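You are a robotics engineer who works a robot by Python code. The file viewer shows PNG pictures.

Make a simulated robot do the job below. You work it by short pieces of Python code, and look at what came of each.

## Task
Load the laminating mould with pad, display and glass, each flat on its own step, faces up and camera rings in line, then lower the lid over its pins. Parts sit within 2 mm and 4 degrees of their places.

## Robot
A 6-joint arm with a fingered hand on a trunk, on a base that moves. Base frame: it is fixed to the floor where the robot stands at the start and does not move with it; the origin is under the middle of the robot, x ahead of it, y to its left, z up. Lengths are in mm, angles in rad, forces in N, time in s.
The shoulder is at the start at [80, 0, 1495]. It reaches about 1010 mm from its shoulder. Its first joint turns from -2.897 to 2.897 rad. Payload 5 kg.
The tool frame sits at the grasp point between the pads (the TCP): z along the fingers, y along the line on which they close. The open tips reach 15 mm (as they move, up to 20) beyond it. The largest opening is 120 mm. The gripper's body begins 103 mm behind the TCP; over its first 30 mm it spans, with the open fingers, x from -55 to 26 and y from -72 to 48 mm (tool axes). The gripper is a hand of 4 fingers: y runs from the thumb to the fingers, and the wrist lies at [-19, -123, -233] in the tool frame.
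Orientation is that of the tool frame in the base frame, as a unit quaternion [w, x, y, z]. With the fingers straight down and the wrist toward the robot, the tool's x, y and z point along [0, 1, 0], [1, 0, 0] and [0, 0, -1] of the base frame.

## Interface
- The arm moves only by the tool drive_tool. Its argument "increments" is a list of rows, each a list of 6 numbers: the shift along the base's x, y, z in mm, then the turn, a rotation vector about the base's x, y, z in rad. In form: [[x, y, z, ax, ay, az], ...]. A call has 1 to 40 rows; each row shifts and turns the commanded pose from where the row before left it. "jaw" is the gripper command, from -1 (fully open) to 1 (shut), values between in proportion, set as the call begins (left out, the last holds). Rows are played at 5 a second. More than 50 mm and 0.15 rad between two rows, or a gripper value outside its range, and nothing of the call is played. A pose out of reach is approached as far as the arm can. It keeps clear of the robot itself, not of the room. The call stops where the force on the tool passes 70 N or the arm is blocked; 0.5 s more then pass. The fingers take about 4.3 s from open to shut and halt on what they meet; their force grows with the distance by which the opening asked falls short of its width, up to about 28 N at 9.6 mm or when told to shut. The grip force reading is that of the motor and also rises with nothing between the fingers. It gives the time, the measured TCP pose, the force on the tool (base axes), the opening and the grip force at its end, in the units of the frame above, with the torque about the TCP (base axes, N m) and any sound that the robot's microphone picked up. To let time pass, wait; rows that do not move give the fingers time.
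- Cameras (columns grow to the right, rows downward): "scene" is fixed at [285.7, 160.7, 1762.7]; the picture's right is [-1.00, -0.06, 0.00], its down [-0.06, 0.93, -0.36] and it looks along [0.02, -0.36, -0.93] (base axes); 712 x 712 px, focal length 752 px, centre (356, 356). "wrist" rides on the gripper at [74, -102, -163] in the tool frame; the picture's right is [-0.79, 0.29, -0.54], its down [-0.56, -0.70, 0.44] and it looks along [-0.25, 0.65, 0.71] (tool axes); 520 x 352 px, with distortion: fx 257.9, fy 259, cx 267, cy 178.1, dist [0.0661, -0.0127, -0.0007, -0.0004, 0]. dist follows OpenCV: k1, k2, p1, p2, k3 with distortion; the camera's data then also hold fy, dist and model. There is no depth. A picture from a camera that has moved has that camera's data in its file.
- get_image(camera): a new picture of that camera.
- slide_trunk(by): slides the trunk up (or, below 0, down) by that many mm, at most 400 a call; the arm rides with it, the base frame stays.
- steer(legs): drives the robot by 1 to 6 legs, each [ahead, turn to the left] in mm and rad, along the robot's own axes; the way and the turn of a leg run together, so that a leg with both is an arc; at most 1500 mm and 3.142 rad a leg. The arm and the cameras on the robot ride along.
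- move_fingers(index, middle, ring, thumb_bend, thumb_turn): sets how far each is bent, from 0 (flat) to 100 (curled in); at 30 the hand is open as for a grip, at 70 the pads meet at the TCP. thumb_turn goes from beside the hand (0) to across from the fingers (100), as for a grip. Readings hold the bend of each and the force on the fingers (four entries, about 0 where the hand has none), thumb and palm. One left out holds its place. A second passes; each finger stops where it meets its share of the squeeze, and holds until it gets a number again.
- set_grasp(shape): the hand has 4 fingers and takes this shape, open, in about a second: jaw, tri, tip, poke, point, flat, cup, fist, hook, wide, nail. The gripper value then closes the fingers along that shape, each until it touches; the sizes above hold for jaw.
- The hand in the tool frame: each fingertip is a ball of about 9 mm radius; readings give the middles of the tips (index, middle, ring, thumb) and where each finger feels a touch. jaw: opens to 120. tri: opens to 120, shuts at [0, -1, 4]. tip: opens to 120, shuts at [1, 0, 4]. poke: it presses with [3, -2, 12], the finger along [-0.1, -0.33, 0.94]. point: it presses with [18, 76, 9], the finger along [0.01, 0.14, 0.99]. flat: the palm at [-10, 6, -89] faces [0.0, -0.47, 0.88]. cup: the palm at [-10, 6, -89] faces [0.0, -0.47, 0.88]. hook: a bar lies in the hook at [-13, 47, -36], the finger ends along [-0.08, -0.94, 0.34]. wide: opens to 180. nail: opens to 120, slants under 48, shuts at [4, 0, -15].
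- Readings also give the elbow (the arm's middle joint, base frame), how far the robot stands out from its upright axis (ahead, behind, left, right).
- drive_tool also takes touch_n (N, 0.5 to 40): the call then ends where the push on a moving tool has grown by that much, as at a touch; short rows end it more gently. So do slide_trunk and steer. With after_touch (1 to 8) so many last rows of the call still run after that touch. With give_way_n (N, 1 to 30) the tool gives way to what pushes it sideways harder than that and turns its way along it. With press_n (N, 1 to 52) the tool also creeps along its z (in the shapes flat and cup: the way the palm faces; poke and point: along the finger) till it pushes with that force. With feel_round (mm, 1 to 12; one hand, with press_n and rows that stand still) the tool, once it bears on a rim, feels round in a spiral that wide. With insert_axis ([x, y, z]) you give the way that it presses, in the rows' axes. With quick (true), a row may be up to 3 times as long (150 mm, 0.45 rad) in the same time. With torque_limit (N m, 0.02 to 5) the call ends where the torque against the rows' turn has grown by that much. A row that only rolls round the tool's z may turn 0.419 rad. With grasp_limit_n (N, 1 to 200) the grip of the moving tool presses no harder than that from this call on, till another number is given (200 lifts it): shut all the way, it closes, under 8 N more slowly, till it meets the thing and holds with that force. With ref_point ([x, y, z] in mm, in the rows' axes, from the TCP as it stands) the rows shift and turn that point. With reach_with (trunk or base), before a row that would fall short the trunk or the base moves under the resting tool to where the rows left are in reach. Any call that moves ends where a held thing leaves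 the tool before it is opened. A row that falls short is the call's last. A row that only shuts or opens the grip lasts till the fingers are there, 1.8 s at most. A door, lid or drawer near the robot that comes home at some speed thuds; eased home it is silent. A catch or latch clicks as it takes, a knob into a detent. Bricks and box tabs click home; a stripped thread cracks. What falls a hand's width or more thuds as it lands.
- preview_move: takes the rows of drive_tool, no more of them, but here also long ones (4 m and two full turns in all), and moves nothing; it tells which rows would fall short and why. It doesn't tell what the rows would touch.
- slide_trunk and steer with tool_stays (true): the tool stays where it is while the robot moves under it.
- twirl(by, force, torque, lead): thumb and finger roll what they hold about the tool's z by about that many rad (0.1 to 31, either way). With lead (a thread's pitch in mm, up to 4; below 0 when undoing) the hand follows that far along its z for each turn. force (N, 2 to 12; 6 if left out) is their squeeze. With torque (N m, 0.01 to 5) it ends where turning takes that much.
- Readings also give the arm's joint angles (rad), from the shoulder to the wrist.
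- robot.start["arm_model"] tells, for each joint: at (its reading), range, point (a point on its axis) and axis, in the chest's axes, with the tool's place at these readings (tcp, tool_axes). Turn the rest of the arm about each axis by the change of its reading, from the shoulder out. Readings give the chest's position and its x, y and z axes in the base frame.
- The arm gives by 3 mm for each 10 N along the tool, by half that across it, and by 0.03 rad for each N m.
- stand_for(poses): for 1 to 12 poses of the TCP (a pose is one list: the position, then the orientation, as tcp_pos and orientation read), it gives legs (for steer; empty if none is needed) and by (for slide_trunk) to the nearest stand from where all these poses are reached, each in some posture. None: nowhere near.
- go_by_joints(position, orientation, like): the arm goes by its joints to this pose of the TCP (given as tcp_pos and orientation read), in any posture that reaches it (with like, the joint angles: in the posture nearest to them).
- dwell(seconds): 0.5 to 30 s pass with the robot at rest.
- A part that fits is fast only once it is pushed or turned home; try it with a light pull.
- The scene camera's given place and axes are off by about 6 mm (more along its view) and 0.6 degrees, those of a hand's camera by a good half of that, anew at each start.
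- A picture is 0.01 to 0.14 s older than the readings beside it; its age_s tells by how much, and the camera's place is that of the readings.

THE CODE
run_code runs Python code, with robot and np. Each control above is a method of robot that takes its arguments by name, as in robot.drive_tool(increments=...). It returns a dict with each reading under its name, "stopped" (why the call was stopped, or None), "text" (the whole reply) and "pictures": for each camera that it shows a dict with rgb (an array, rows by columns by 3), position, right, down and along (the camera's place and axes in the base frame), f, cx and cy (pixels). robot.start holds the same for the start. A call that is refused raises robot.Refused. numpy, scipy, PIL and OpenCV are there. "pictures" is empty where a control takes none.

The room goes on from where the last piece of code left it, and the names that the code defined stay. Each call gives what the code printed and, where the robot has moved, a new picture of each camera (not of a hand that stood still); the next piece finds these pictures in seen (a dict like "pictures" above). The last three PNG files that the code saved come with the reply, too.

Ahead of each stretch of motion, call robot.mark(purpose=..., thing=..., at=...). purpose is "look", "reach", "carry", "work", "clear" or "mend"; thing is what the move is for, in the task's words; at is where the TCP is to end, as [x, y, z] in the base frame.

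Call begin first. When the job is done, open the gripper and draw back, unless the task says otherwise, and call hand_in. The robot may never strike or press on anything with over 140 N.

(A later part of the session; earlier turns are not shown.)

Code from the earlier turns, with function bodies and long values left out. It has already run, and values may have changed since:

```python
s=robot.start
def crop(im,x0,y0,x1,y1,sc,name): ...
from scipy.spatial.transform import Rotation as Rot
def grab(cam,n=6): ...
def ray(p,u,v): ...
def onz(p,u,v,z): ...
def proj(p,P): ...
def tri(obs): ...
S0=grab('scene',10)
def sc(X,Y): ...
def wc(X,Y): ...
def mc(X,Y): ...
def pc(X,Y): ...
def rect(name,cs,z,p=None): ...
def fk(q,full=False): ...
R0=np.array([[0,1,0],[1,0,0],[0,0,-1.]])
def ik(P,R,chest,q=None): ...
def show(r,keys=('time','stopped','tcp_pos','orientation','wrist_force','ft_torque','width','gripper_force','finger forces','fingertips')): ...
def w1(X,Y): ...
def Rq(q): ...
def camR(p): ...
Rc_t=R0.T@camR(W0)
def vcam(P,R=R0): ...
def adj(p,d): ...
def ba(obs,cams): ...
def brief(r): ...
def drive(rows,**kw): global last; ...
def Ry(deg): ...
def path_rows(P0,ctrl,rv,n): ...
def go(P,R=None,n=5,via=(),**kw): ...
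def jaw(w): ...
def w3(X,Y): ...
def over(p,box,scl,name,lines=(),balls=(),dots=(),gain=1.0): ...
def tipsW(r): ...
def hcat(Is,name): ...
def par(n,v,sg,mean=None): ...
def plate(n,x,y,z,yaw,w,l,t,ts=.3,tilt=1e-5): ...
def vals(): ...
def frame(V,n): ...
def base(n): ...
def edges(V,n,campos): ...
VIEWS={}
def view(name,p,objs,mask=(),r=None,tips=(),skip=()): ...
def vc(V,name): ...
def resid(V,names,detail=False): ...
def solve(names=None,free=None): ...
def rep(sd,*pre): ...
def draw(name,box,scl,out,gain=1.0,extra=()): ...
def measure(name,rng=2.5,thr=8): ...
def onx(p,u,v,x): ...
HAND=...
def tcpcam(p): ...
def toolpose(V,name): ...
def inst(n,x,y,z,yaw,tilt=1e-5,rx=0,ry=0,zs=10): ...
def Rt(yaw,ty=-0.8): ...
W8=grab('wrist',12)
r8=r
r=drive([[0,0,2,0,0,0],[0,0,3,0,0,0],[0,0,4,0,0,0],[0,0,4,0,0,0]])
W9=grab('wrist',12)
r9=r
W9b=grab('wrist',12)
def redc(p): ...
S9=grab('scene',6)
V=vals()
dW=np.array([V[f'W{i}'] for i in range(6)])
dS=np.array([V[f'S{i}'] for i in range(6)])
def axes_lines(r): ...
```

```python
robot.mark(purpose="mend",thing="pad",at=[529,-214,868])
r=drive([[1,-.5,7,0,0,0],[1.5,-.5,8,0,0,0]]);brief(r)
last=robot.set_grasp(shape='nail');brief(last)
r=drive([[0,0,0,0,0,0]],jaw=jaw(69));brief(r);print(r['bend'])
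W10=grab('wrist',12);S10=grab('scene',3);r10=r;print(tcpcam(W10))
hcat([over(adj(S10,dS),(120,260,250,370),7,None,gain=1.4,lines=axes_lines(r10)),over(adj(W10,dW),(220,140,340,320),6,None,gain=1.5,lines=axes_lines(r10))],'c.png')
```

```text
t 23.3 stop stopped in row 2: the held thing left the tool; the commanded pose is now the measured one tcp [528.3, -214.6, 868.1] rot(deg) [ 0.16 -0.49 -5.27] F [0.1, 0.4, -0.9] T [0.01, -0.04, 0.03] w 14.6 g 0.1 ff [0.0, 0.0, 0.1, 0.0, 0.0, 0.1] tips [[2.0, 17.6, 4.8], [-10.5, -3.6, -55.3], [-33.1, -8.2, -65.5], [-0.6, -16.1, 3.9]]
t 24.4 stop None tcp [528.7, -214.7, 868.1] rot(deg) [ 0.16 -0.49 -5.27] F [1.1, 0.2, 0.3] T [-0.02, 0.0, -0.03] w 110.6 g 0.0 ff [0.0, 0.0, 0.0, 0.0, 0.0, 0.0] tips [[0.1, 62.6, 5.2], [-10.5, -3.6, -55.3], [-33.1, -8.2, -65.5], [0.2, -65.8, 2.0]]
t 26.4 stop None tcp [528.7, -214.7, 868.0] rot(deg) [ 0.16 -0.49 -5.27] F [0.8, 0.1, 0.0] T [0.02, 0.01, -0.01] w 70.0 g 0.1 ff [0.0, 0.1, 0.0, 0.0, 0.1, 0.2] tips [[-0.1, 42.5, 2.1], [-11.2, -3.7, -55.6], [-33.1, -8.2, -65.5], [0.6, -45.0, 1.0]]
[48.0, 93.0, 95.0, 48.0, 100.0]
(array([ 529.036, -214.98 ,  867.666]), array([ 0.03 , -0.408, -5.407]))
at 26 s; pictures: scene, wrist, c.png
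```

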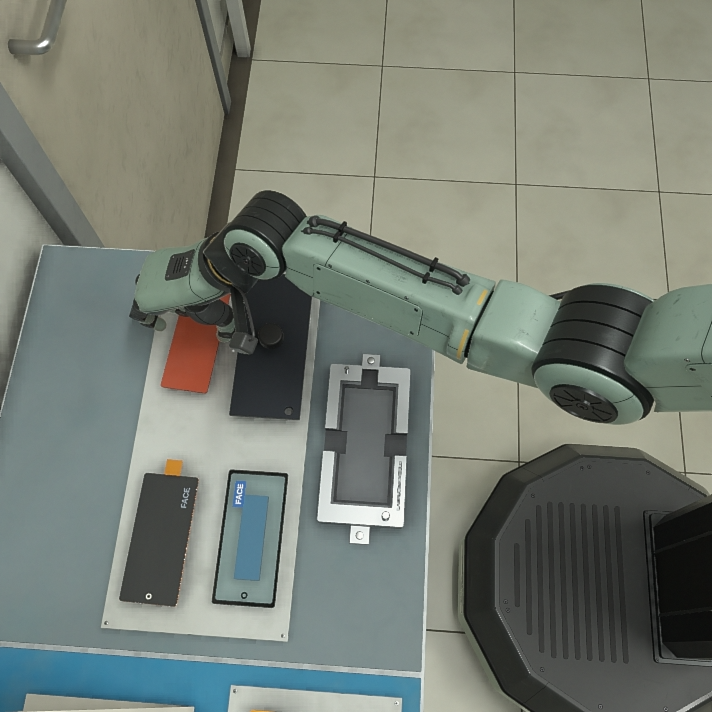

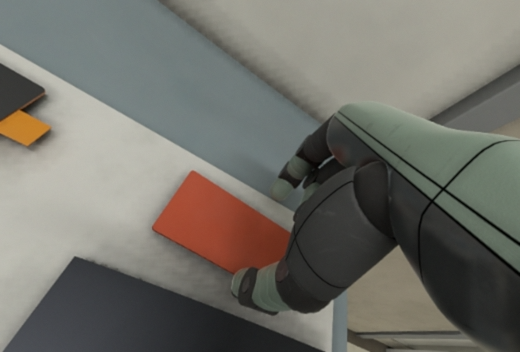

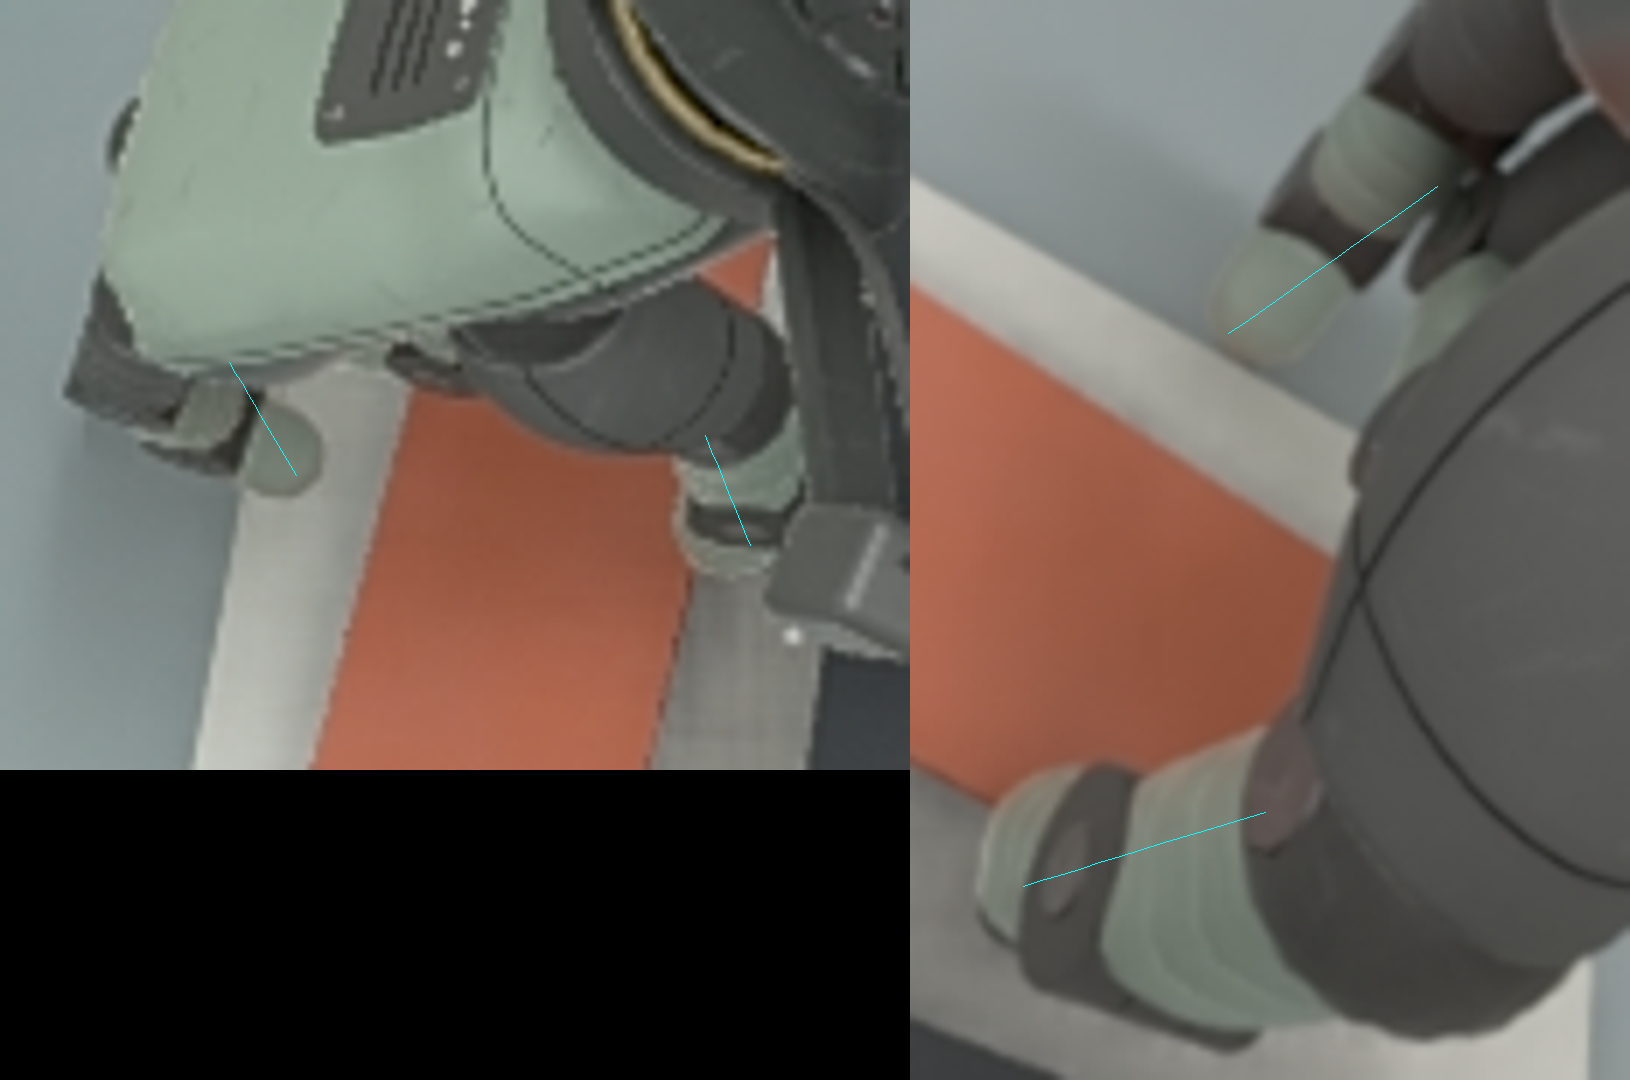

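```python
SK=['disp:y-1a','disp:y-1b','lid:x1']
def locate(names,free,its=3,r0=3.0):
    for it in range(its):
        for n in names: measure(n,r0 if it==0 else 1.5)
        sd=solve(names,lambda k:k.startswith(tuple(free)+tuple(n+'_' for n in names)))
    return sd
inst('pad_c',527.8,-213.8,839.85,-5.3,zs=.1)
view('Wh',W10,['pad_c','lid','tray','disp'],mask=HAND,r=r10,skip=SK)
view('Sh',S10,['pad_c'],mask=[[(120,250),(250,250),(250,352),(215,352),(195,330),(120,330)]])
sd=locate(['Wh','Sh'],['pad_c']);rep(sd,'pad_c.');V=vals();P,R=toolpose(V,'Wh');print(P)
tgt=np.array([V['pad_c.x']+.8,V['pad_c.y']-.3]);d=tgt-P[:2];print(d)
robot.mark(purpose="mend",thing="pad",at=[float(tgt[0]),float(tgt[1]),838])
if np.abs(d).max()<4:
    r=drive([[d[0]/2,d[1]/2,-5,0,0,0]]*2+[[0,0,-5,0,0,0]]*3+[[0,0,-2,0,0,0]]+[[0,0,-1,0,0,0]]*7,touch_n=2);brief(r);print(r.get('touch'))
    W11=grab('wrist',12);r11=r;print(tcpcam(W11))
    view('Wi',W11,['pad_c','lid','tray','disp'],mask=HAND,r=r11,skip=SK)
    sd=locate(['Wi'],[]);V=vals();P,R=toolpose(V,'Wi');print(P,R.T@(frame(V,'pad_c')[0]-P))
```

```text
pad_c. x=528.84±0.15 y=-213.50±0.10 z=839.84±0.10 yaw=-4.82±0.16
[ 529.439 -214.301  868.981]
[0.204 0.504]
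t 29.1 stop stopped in row 11: the force on the tool changed by as much as was asked; the commanded pose now lies on the row's line, as far along as the tool got tcp [529.8, -212.3, 838.6] rot(deg) [ 0.24 -0.41 -5.27] F [-0.5, 0.6, 0.4] T [0.0, 0.04, 0.0] w 69.9 g 0.0 ff [0.1, 0.0, 0.1, 0.0, 0.1, 0.0] tips [[-0.1, 42.5, 2.1], [-11.2, -3.7, -55.6], [-33.1, -8.2, -65.5], [1.2, -44.2, 1.2]]
None
(array([ 530.423, -213.621,  838.893]), array([ 0.066, -0.395, -5.255]))
[ 530.163 -213.594  839.853] [-0.028 -1.324  0.002]
at 29 s; pictures: scene, wrist
```

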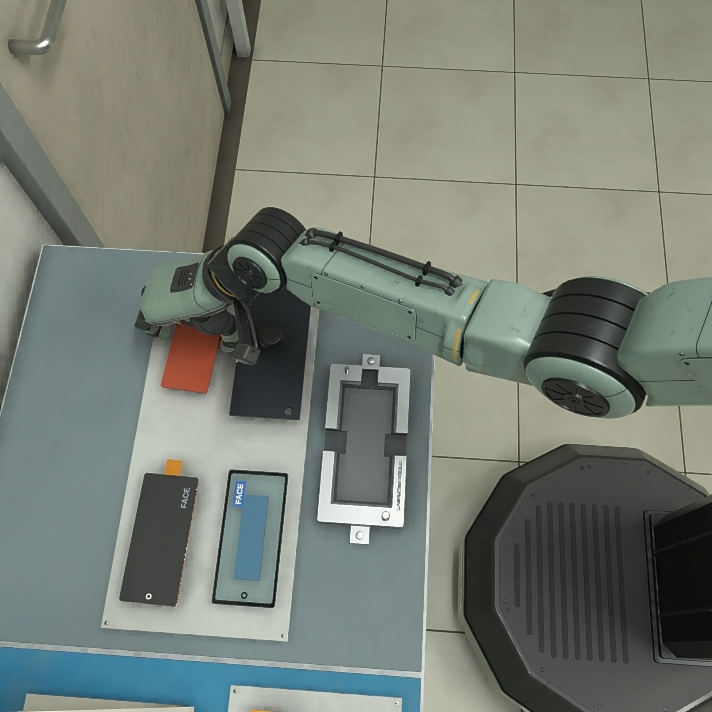

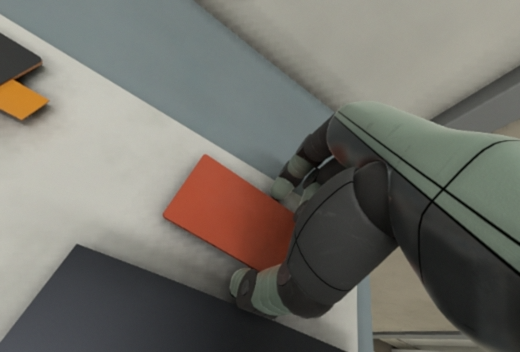

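```python
r=drive([[0,0,0,0,0,0]],jaw=jaw(62.5));brief(r);print(r.get('touch'),r['bend'])
W12=grab('wrist',8);r12=r
over(adj(W12,dW),(220,140,340,320),6,'c.png',gain=1.5,lines=axes_lines(r12))
```

```text
t 30.0 stop None tcp [529.9, -212.5, 838.7] rot(deg) [ 0.16 -0.49 -5.27] F [0.6, 0.6, 1.0] T [0.02, -0.03, -0.02] w 64.7 g 1.4 ff [1.5, 0.0, 0.0, 0.1, 1.7, 0.1] tips [[-0.8, 38.3, -1.3], [-11.8, -3.9, -57.8], [-32.6, -8.6, -67.9], [0.3, -38.4, -3.5]]
[[-0.5, 30.9, 2.4], None, None, [0.4, -31.0, 0.7]] [53.0, 94.0, 96.0, 48.0, 100.0]
at 30 s; pictures: scene, wrist, c.png
```

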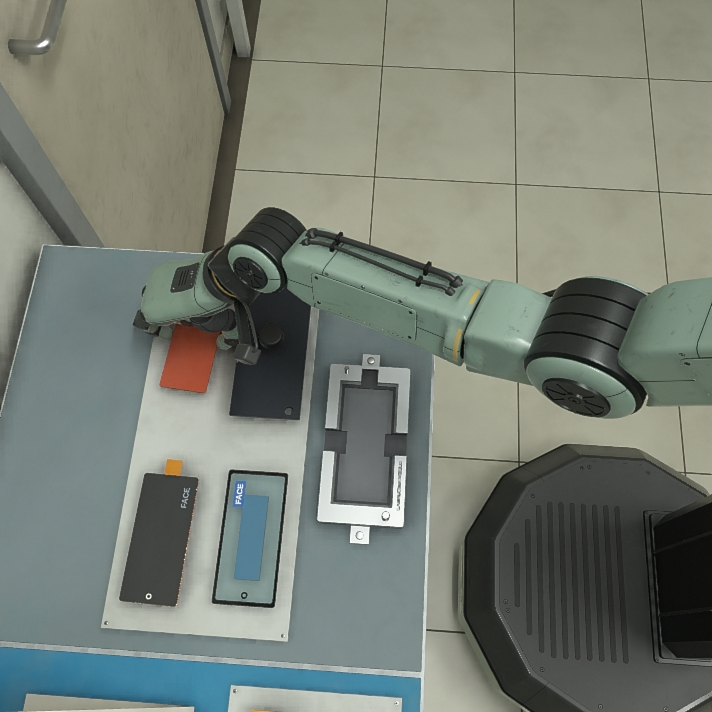

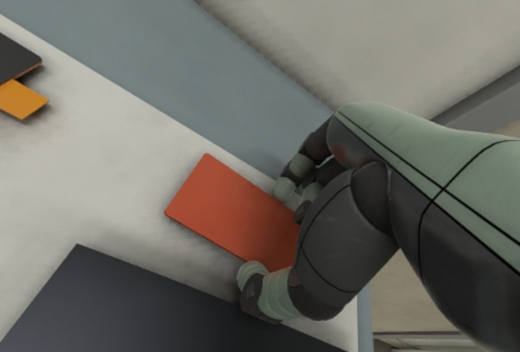

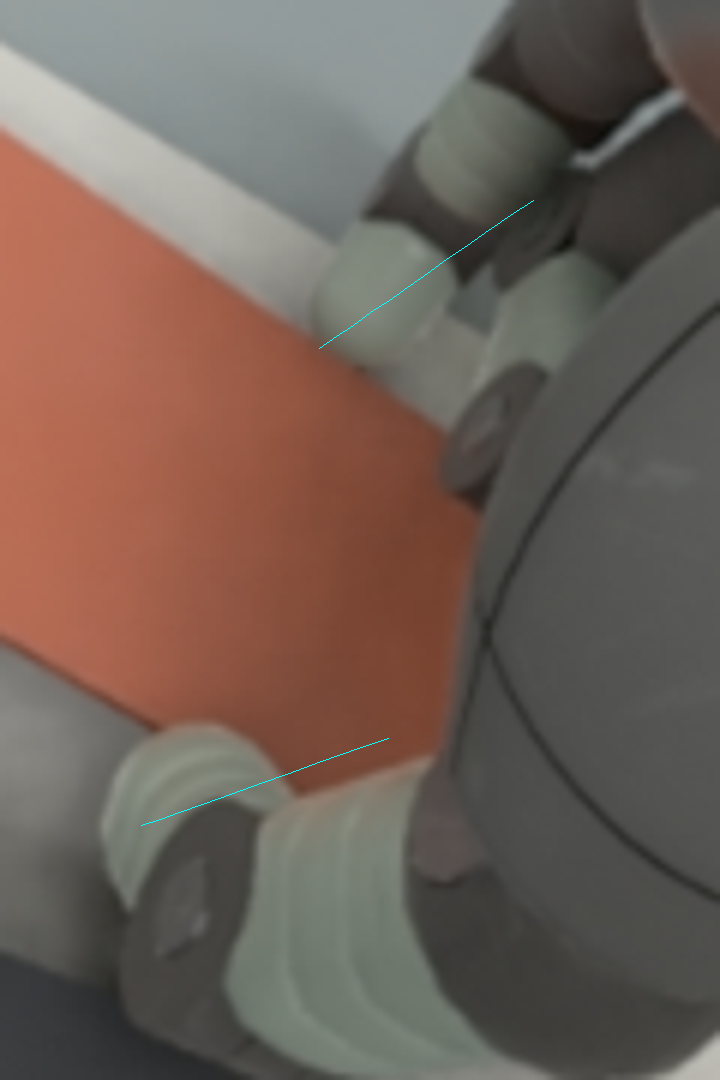

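```python
r=drive([[0,-.2,-1.2,0,-.003,0]]*4+[[0]*6]*3,touch_n=8);brief(r);print(r.get('touch'),r['bend'],r.get('mean force'))
W13=grab('wrist',8);r13=r;print(tcpcam(W13))
over(adj(W13,dW),(150,140,340,330),6,'c.png',gain=1.5,lines=axes_lines(r13))
```

```text
t 31.5 stop None tcp [529.2, -214.2, 834.1] rot(deg) [ 0.24 -0.89 -5.43] F [0.6, -0.9, 2.5] T [-0.02, 0.06, 0.04] w 62.5 g 0.0 ff [0.1, 0.1, 0.0, 0.0, 1.9, 0.0] tips [[-0.2, 39.5, -2.9], [-12.3, -3.8, -54.9], [-32.8, -8.6, -64.9], [0.3, -41.4, -4.2]]
[None, None, None, [-4.9, -40.9, 8.3]] [52.0, 93.0, 95.0, 44.0, 100.0] [-0.24, 0.32, 1.0]
(array([ 528.023, -214.691,  833.904]), array([ 0.111, -0.722, -5.347]))
at 32 s; pictures: scene, wrist, c.png
```

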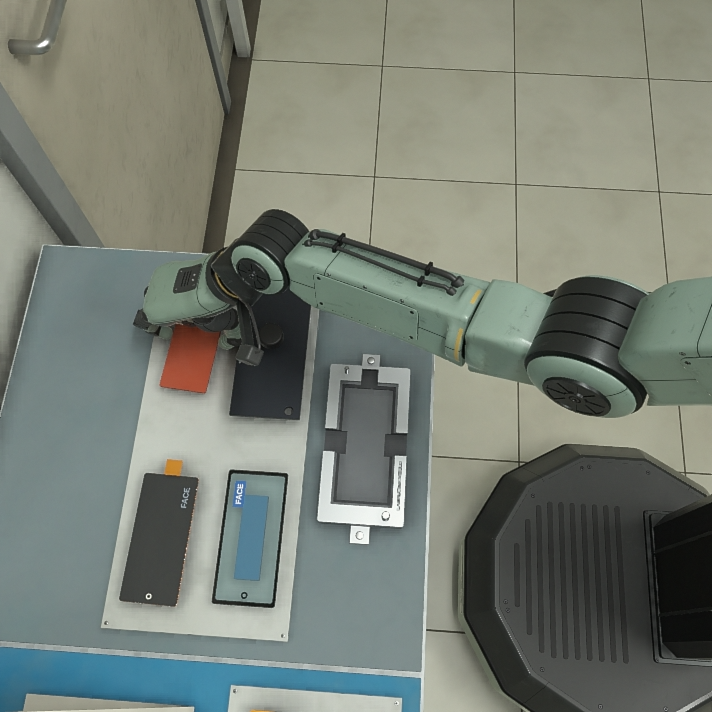

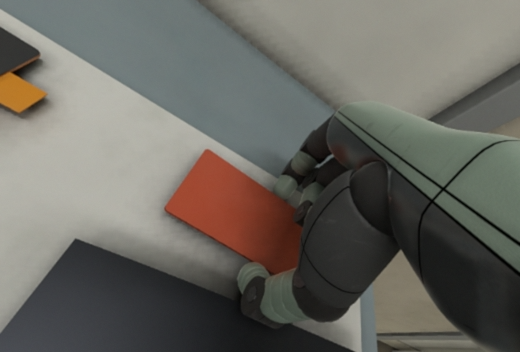

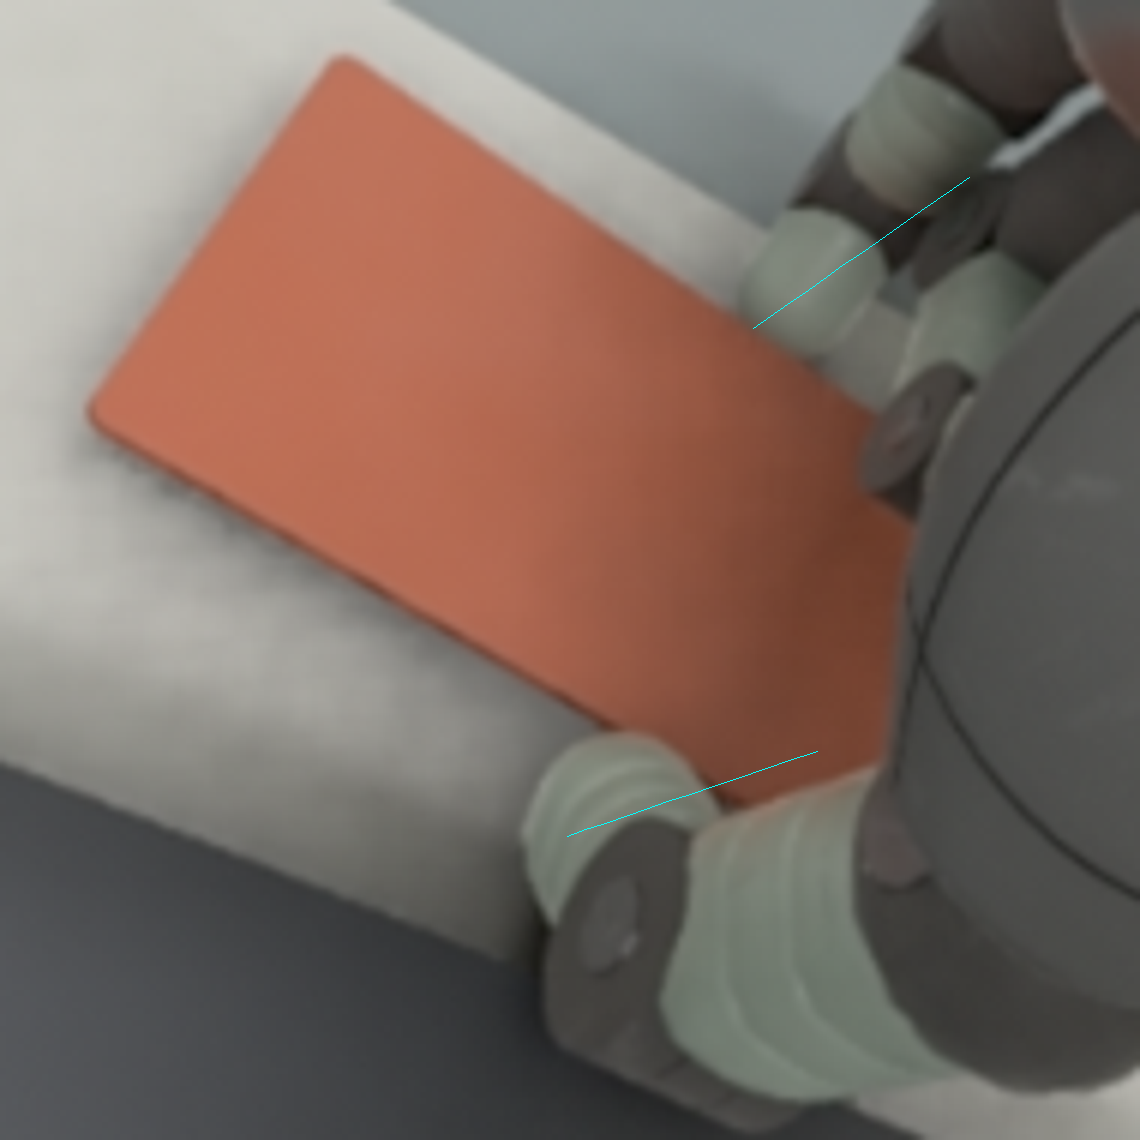

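```python
r=drive([[.6,.3,-1.1,0,.003,0]]*2+[[0]*6]*2,jaw=jaw(59),grasp_limit_n=4);brief(r);print(r.get('touch'),r['bend'],r.get('mean force'))
r=drive([[0]*6]*4,jaw=jaw(54),grasp_limit_n=4);brief(r);print(r.get('touch'),r['bend'],r.get('mean force'))
W14=grab('wrist',8);r14=r;print(tcpcam(W14))
over(adj(W14,dW),(150,140,340,330),6,'c.png',gain=1.5,lines=axes_lines(r14))
```

```text
t 32.8 stop None tcp [530.6, -212.9, 834.8] rot(deg) [ 0.16 -0.81 -5.43] F [-1.3, -1.5, 3.7] T [0.01, 0.15, 0.02] w 62.5 g 3.6 ff [1.2, 0.0, 0.1, 0.0, 5.5, 0.0] tips [[1.2, 37.8, -2.5], [-12.1, -4.3, -65.2], [-32.5, -6.4, -73.9], [-0.6, -40.2, -4.2]]
[[1.0, 30.2, -2.5], None, None, [-3.6, -39.0, 4.4]] [54.0, 98.0, 100.0, 44.0, 100.0] [-1.84, -1.08, 4.2]
t 33.7 stop None tcp [530.7, -212.8, 834.8] rot(deg) [ 0.16 -0.81 -5.43] F [-1.2, -1.5, 3.8] T [0.02, 0.19, 0.04] w 62.5 g 3.8 ff [1.6, 0.1, 0.0, 0.1, 5.8, 0.0] tips [[1.2, 37.8, -2.5], [-12.1, -4.3, -65.2], [-33.2, -5.6, -73.5], [-0.6, -40.2, -4.2]]
[[0.6, 31.3, -3.1], None, None, [-4.4, -36.6, 4.5]] [54.0, 98.0, 100.0, 44.0, 100.0] [-1.48, -0.87, 4.39]
(array([ 529.427, -213.144,  835.123]), array([ 0.119, -0.682, -5.335]))
at 34 s; pictures: scene, wrist, c.png
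```

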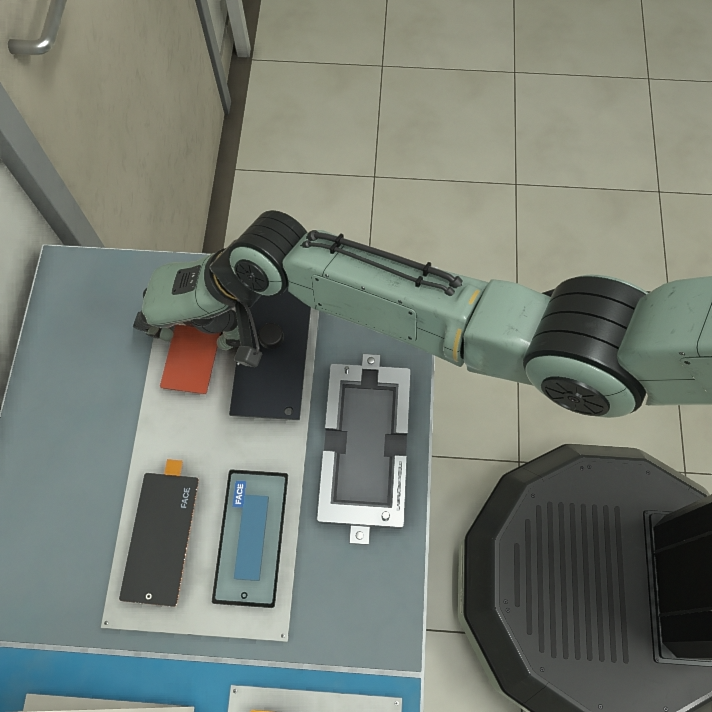

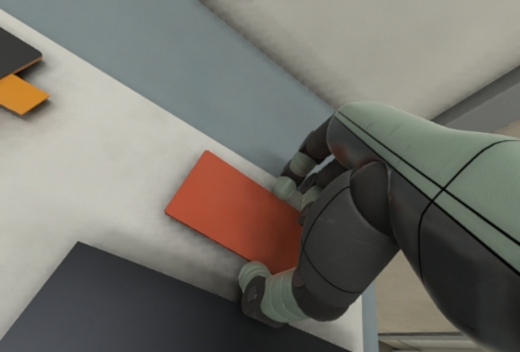

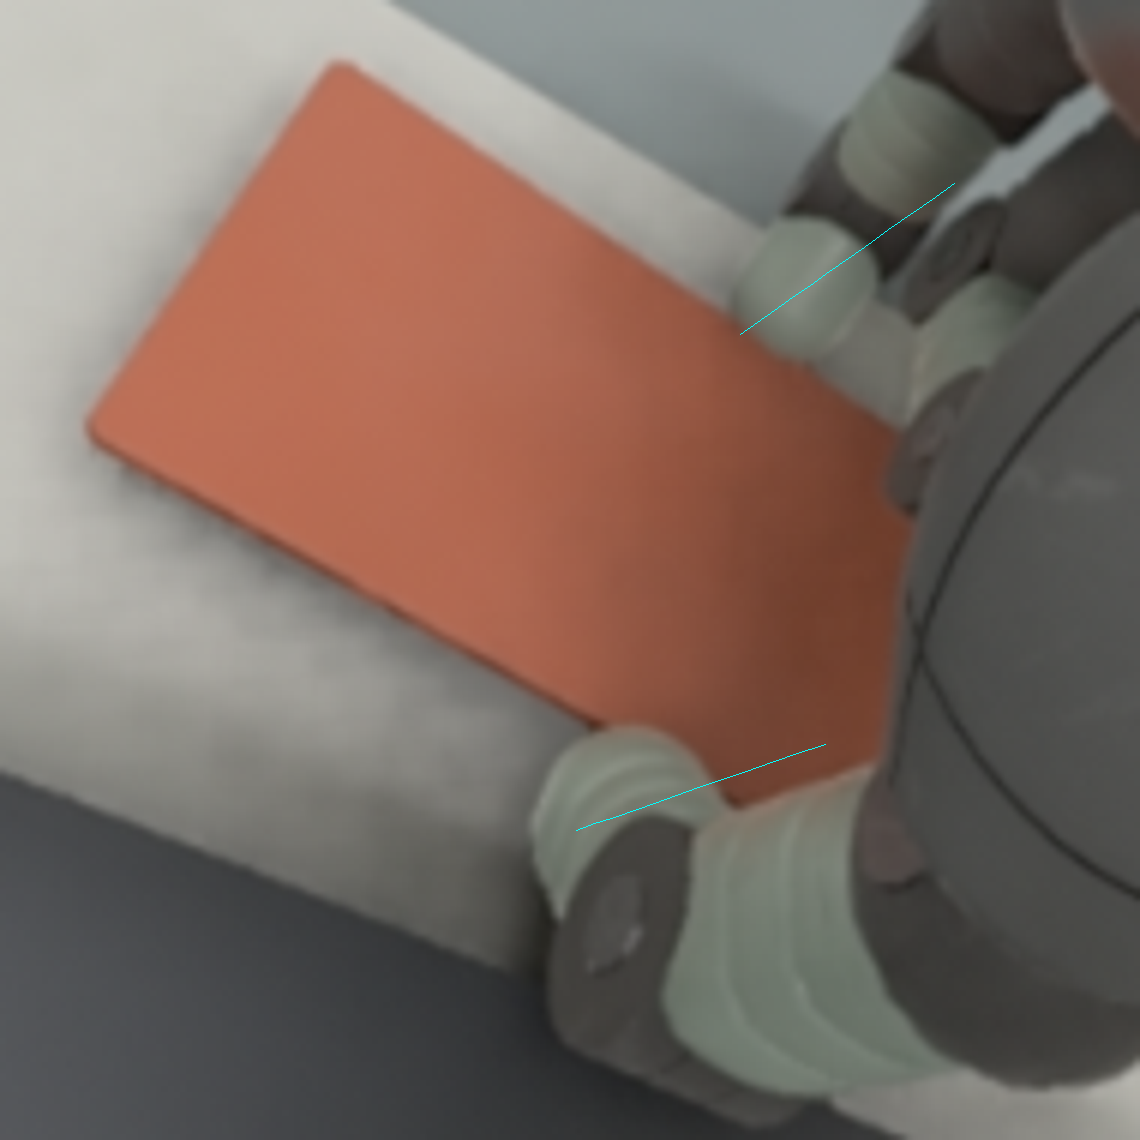

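```python
robot.mark(purpose="carry",thing="pad",at=[295,-87,836])
r=drive([[0,0,2,0,0,0]]*4);brief(r);print(r.get('touch'),r['bend'],r.get('mean force'))
W15=grab('wrist',8);r15=r;print(tcpcam(W15))
hcat([over(p,(150,140,350,330),4,None) for p in (W14,W15)],'w.png')
```

```text
t 34.8 stop None tcp [532.7, -213.9, 840.9] rot(deg) [ 0.32 -0.97 -5.43] F [0.0, -0.1, -0.2] T [-0.01, 0.02, -0.03] w 62.1 g 3.9 ff [2.3, 0.0, 0.0, 0.0, 2.2, 0.1] tips [[0.1, 39.1, -3.3], [-12.1, -4.3, -65.2], [-33.2, -5.6, -73.5], [1.1, -39.1, -3.5]]
[[0.5, 30.6, -3.3], None, None, [1.4, -30.8, -3.6]] [53.0, 98.0, 100.0, 44.0, 100.0] None
(array([ 531.769, -214.212,  841.6  ]), array([ 0.177, -0.941, -5.334]))
at 35 s; pictures: scene, wrist, w.png
```

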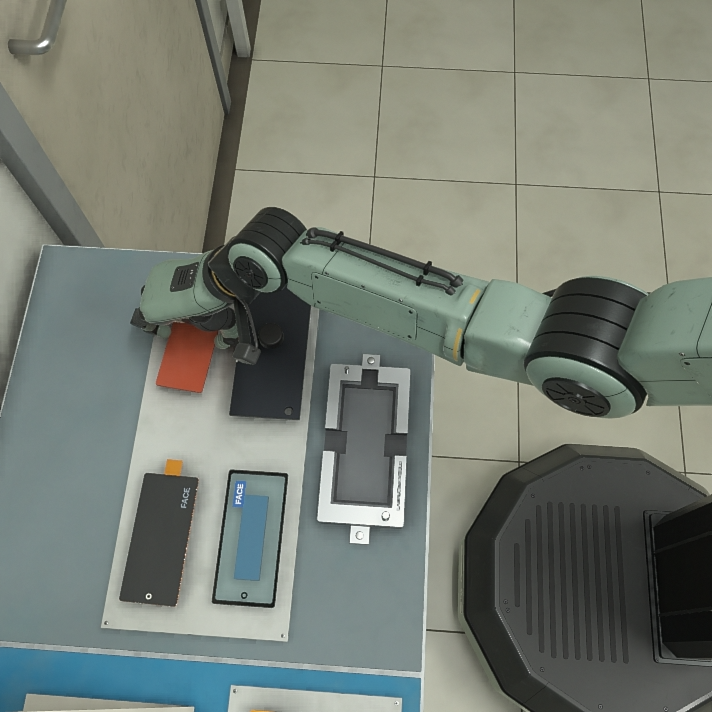

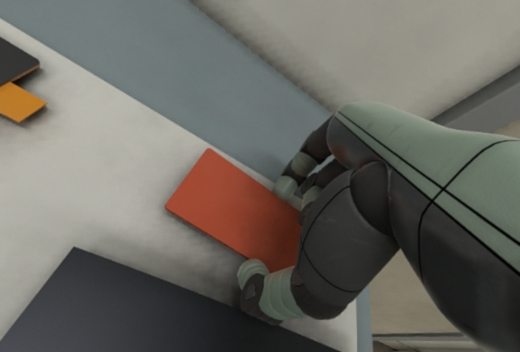

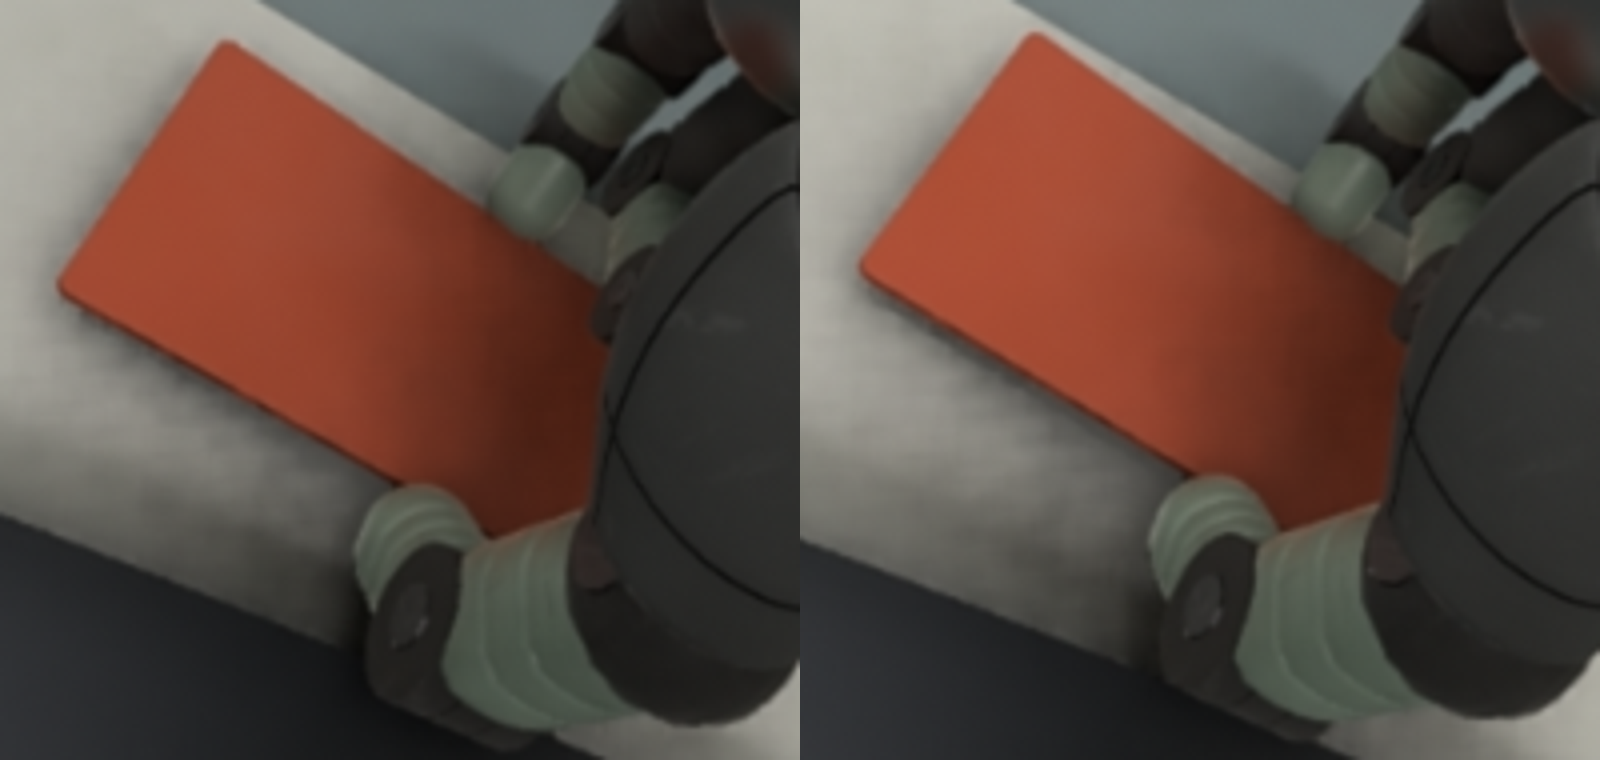

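```python
r=drive([[-.5,0,4,0,0,0],[-1,.5,6,0,0,0],[-1,1,6,0,0,0],[-1,1,4,0,0,0]]);brief(r);print(r.get('touch'))
W16=grab('wrist',10);S16=grab('scene',3);r16=r;print(tcpcam(W16))
HANDN=[[(232,285),(236,258),(262,255),(276,266),(294,260),(294,215),(300,205),(335,95),(520,95),(520,352),(400,352),(400,275),(345,322),(280,334),(236,322)],[(268,184),(300,130),(335,105),(335,175),(290,205),(272,201)]]
def inhand(name,p,r,obj,new,z,mask=HANDN,objs=('lid','tray'),skip=SK,S=None,smask=(),sobjs=(),init=None,zs=10):
    P,rv=tcpcam(p)
    if init is None: inst(new,P[0],P[1],P[2]+z,rv[2],tilt=3,zs=zs)
    else:
        R=camR(p)@Rc_t.T;c=P+R@init[0];e=Rot.from_matrix(R@init[1]).as_euler('xyz',degrees=True);inst(new,*c,e[2],tilt=3,rx=e[0],ry=e[1],zs=zs)
    view('W'+name,p,[new]+list(objs),mask=mask,r=r,skip=list(skip));ns=['W'+name]
    if S is not None: view('S'+name,S,[new]+list(sobjs),mask=smask,skip=list(skip));ns.append('S'+name)
    def occ(V,n,X,cam):
        if n==new: return False
        c,R=frame(V,new);o=R.T@(cam['position']-c);x=R.T@(X-c)
        if x[2]>0.3: return False
        h=o+(x-o)*o[2]/(o[2]-x[2]);return abs(h[0])<V[obj+'.w']/2+3.5 and abs(h[1])<V[obj+'.l']/2+3.5
    for n in ns: VIEWS[n]['occ']=occ
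    sd=locate(ns,[new+'.'],its=4);rep(sd,new+'.')
    V=vals();P,R=toolpose(V,'W'+name);c,Ro=frame(V,new);rel=(R.T@(c-P),R.T@Ro)
    print('tool',P,np.degrees(Rot.from_matrix(R@R0.T).as_rotvec()),'in hand',rel[0],Rot.from_matrix(R0@rel[1]).as_euler('xyz',degrees=True))
    return rel
rel=inhand('j',W15,r15,'pad','pad_d',5)
rel=inhand('k',W16,r16,'pad','pad_e',5,init=rel)
hcat([over(p,(150,140,350,330),4,None) for p in (W15,W16)],'w.png')
```

```text
t 35.9 stop None tcp [527.3, -211.8, 861.6] rot(deg) [ 0.16 -0.97 -5.43] F [0.2, 0.4, 0.8] T [0.0, 0.01, 0.02] w 62.0 g 4.2 ff [2.1, 0.0, 0.0, 0.0, 2.1, 0.1] tips [[0.7, 38.8, -3.2], [-12.1, -4.3, -65.2], [-33.2, -5.6, -73.5], [0.1, -40.9, -5.1]]
[[1.5, 30.9, -3.9], None, None, [1.0, -31.5, -3.8]]
(array([ 527.367, -210.768,  861.403]), array([ 0.049, -1.013, -5.324]))
pad_d. x=531.38±2.78 y=-212.57±0.25 z=847.05±4.61 yaw=-6.08±0.30 rx=-0.21±0.53 ry=0.04134±3
tool [ 531.487 -213.888  840.992] [ 0.223 -0.899 -5.327] in hand [ 1.331 -0.133 -6.056] [-0.482  0.925 -0.756]
pad_e. x=527.97±2.75 y=-210.27±0.28 z=867.17±4.61 yaw=-4.76±0.30 rx=-0.26±0.53 ry=-0.008724±3
tool [ 528.006 -211.377  861.612] [ 0.054 -1.087 -5.36 ] in hand [ 1.112 -0.038 -5.555] [-0.352  1.075  0.604]
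at 36 s; pictures: scene, wrist, w.png
```

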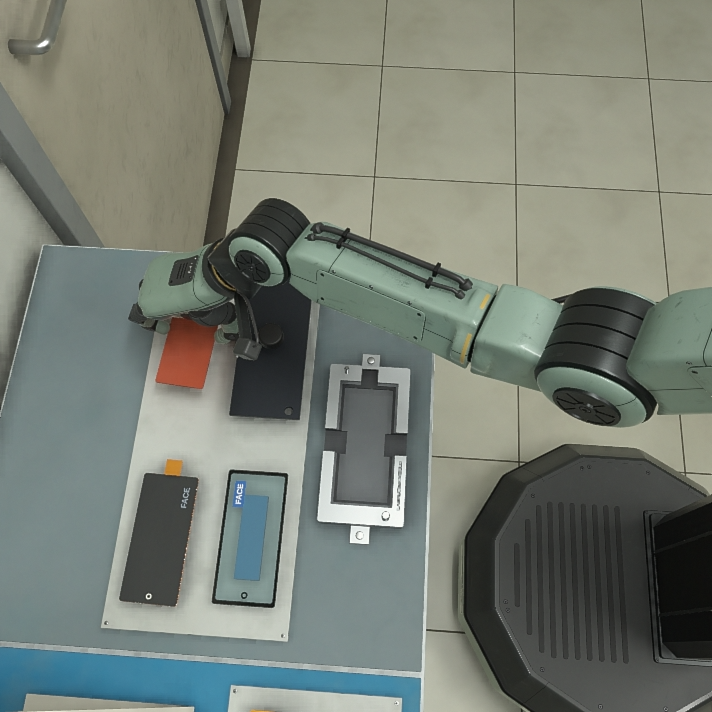

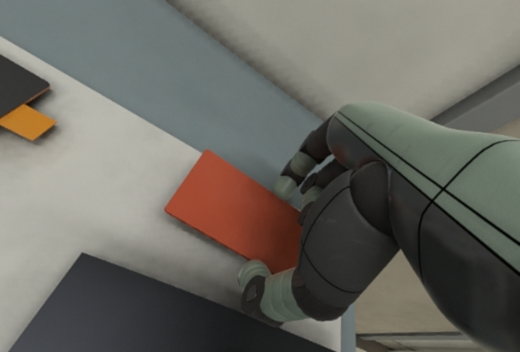

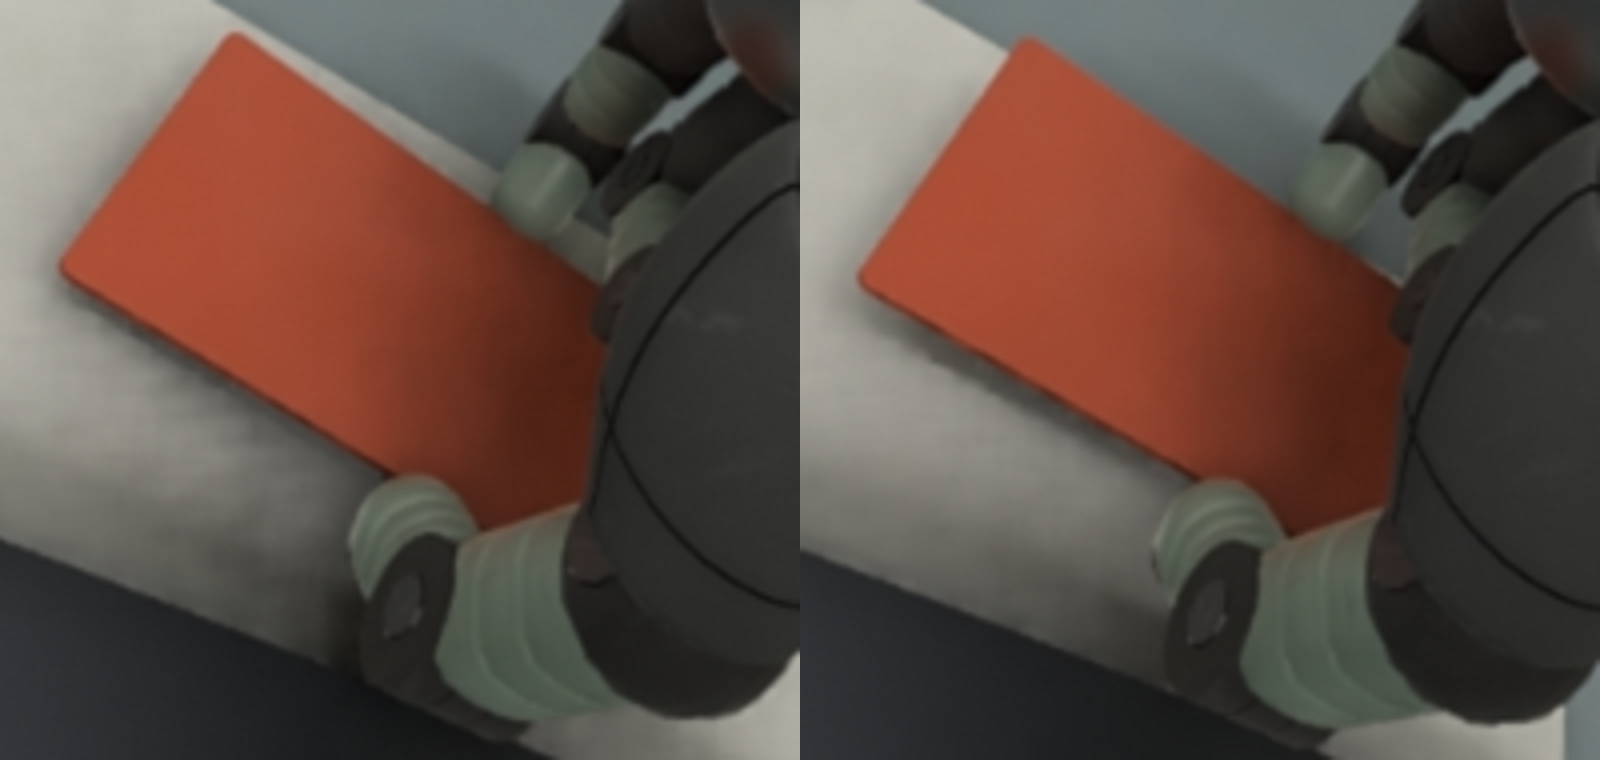

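```python
rows=path_rows([528,-211.4,861.6],[[530,-110,885],[450,-80,890],[295,-88,858]],[0,0,np.radians(5.1)],18)
print((np.cumsum(rows[:,:3],0)+[528,-211.4,861.6]).round(0).tolist())
r=drive(rows);brief(r);print(r.get('touch'),r['chest position'])
W17=grab('wrist',16);S17=grab('scene',4);r17=r;print(tcpcam(W17))
crop(W17['rgb'],0,0,520,352,3,'w.png');crop(S17['rgb'],300,340,460,560,6,'s.png')
```

```text
[[528.0, -202.0, 864.0], [527.0, -190.0, 866.0], [525.0, -178.0, 869.0], [522.0, -165.0, 872.0], [516.0, -152.0, 875.0], [508.0, -139.0, 877.0], [498.0, -128.0, 879.0], [486.0, -117.0, 880.0], [470.0, -109.0, 881.0], [453.0, -101.0, 880.0], [434.0, -96.0, 879.0], [413.0, -92.0, 877.0], [391.0, -89.0, 875.0], [369.0, -87.0, 871.0], [348.0, -87.0, 868.0], [328.0, -87.0, 864.0], [310.0, -87.0, 861.0], [295.0, -88.0, 858.0]]
t 39.9 stop None tcp [292.8, -88.8, 856.5] rot(deg) [ 0.16 -0.97 -0.49] F [-0.5, -0.3, -0.8] T [-0.01, 0.0, -0.05] w 62.0 g 3.9 ff [2.1, 0.0, 0.0, 0.0, 2.1, 0.0] tips [[0.7, 38.8, -3.2], [-12.1, -4.3, -65.2], [-33.2, -5.6, -73.5], [0.1, -40.9, -5.1]]
[[0.7, 31.1, -2.7], None, None, [-0.1, -30.9, -3.7]] [-201.9, -0.4, 1494.6]
(array([293.061, -89.016, 856.634]), array([ 0.094, -1.136, -0.432]))
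at 40 s; pictures: scene, wrist, w.png, s.png
```

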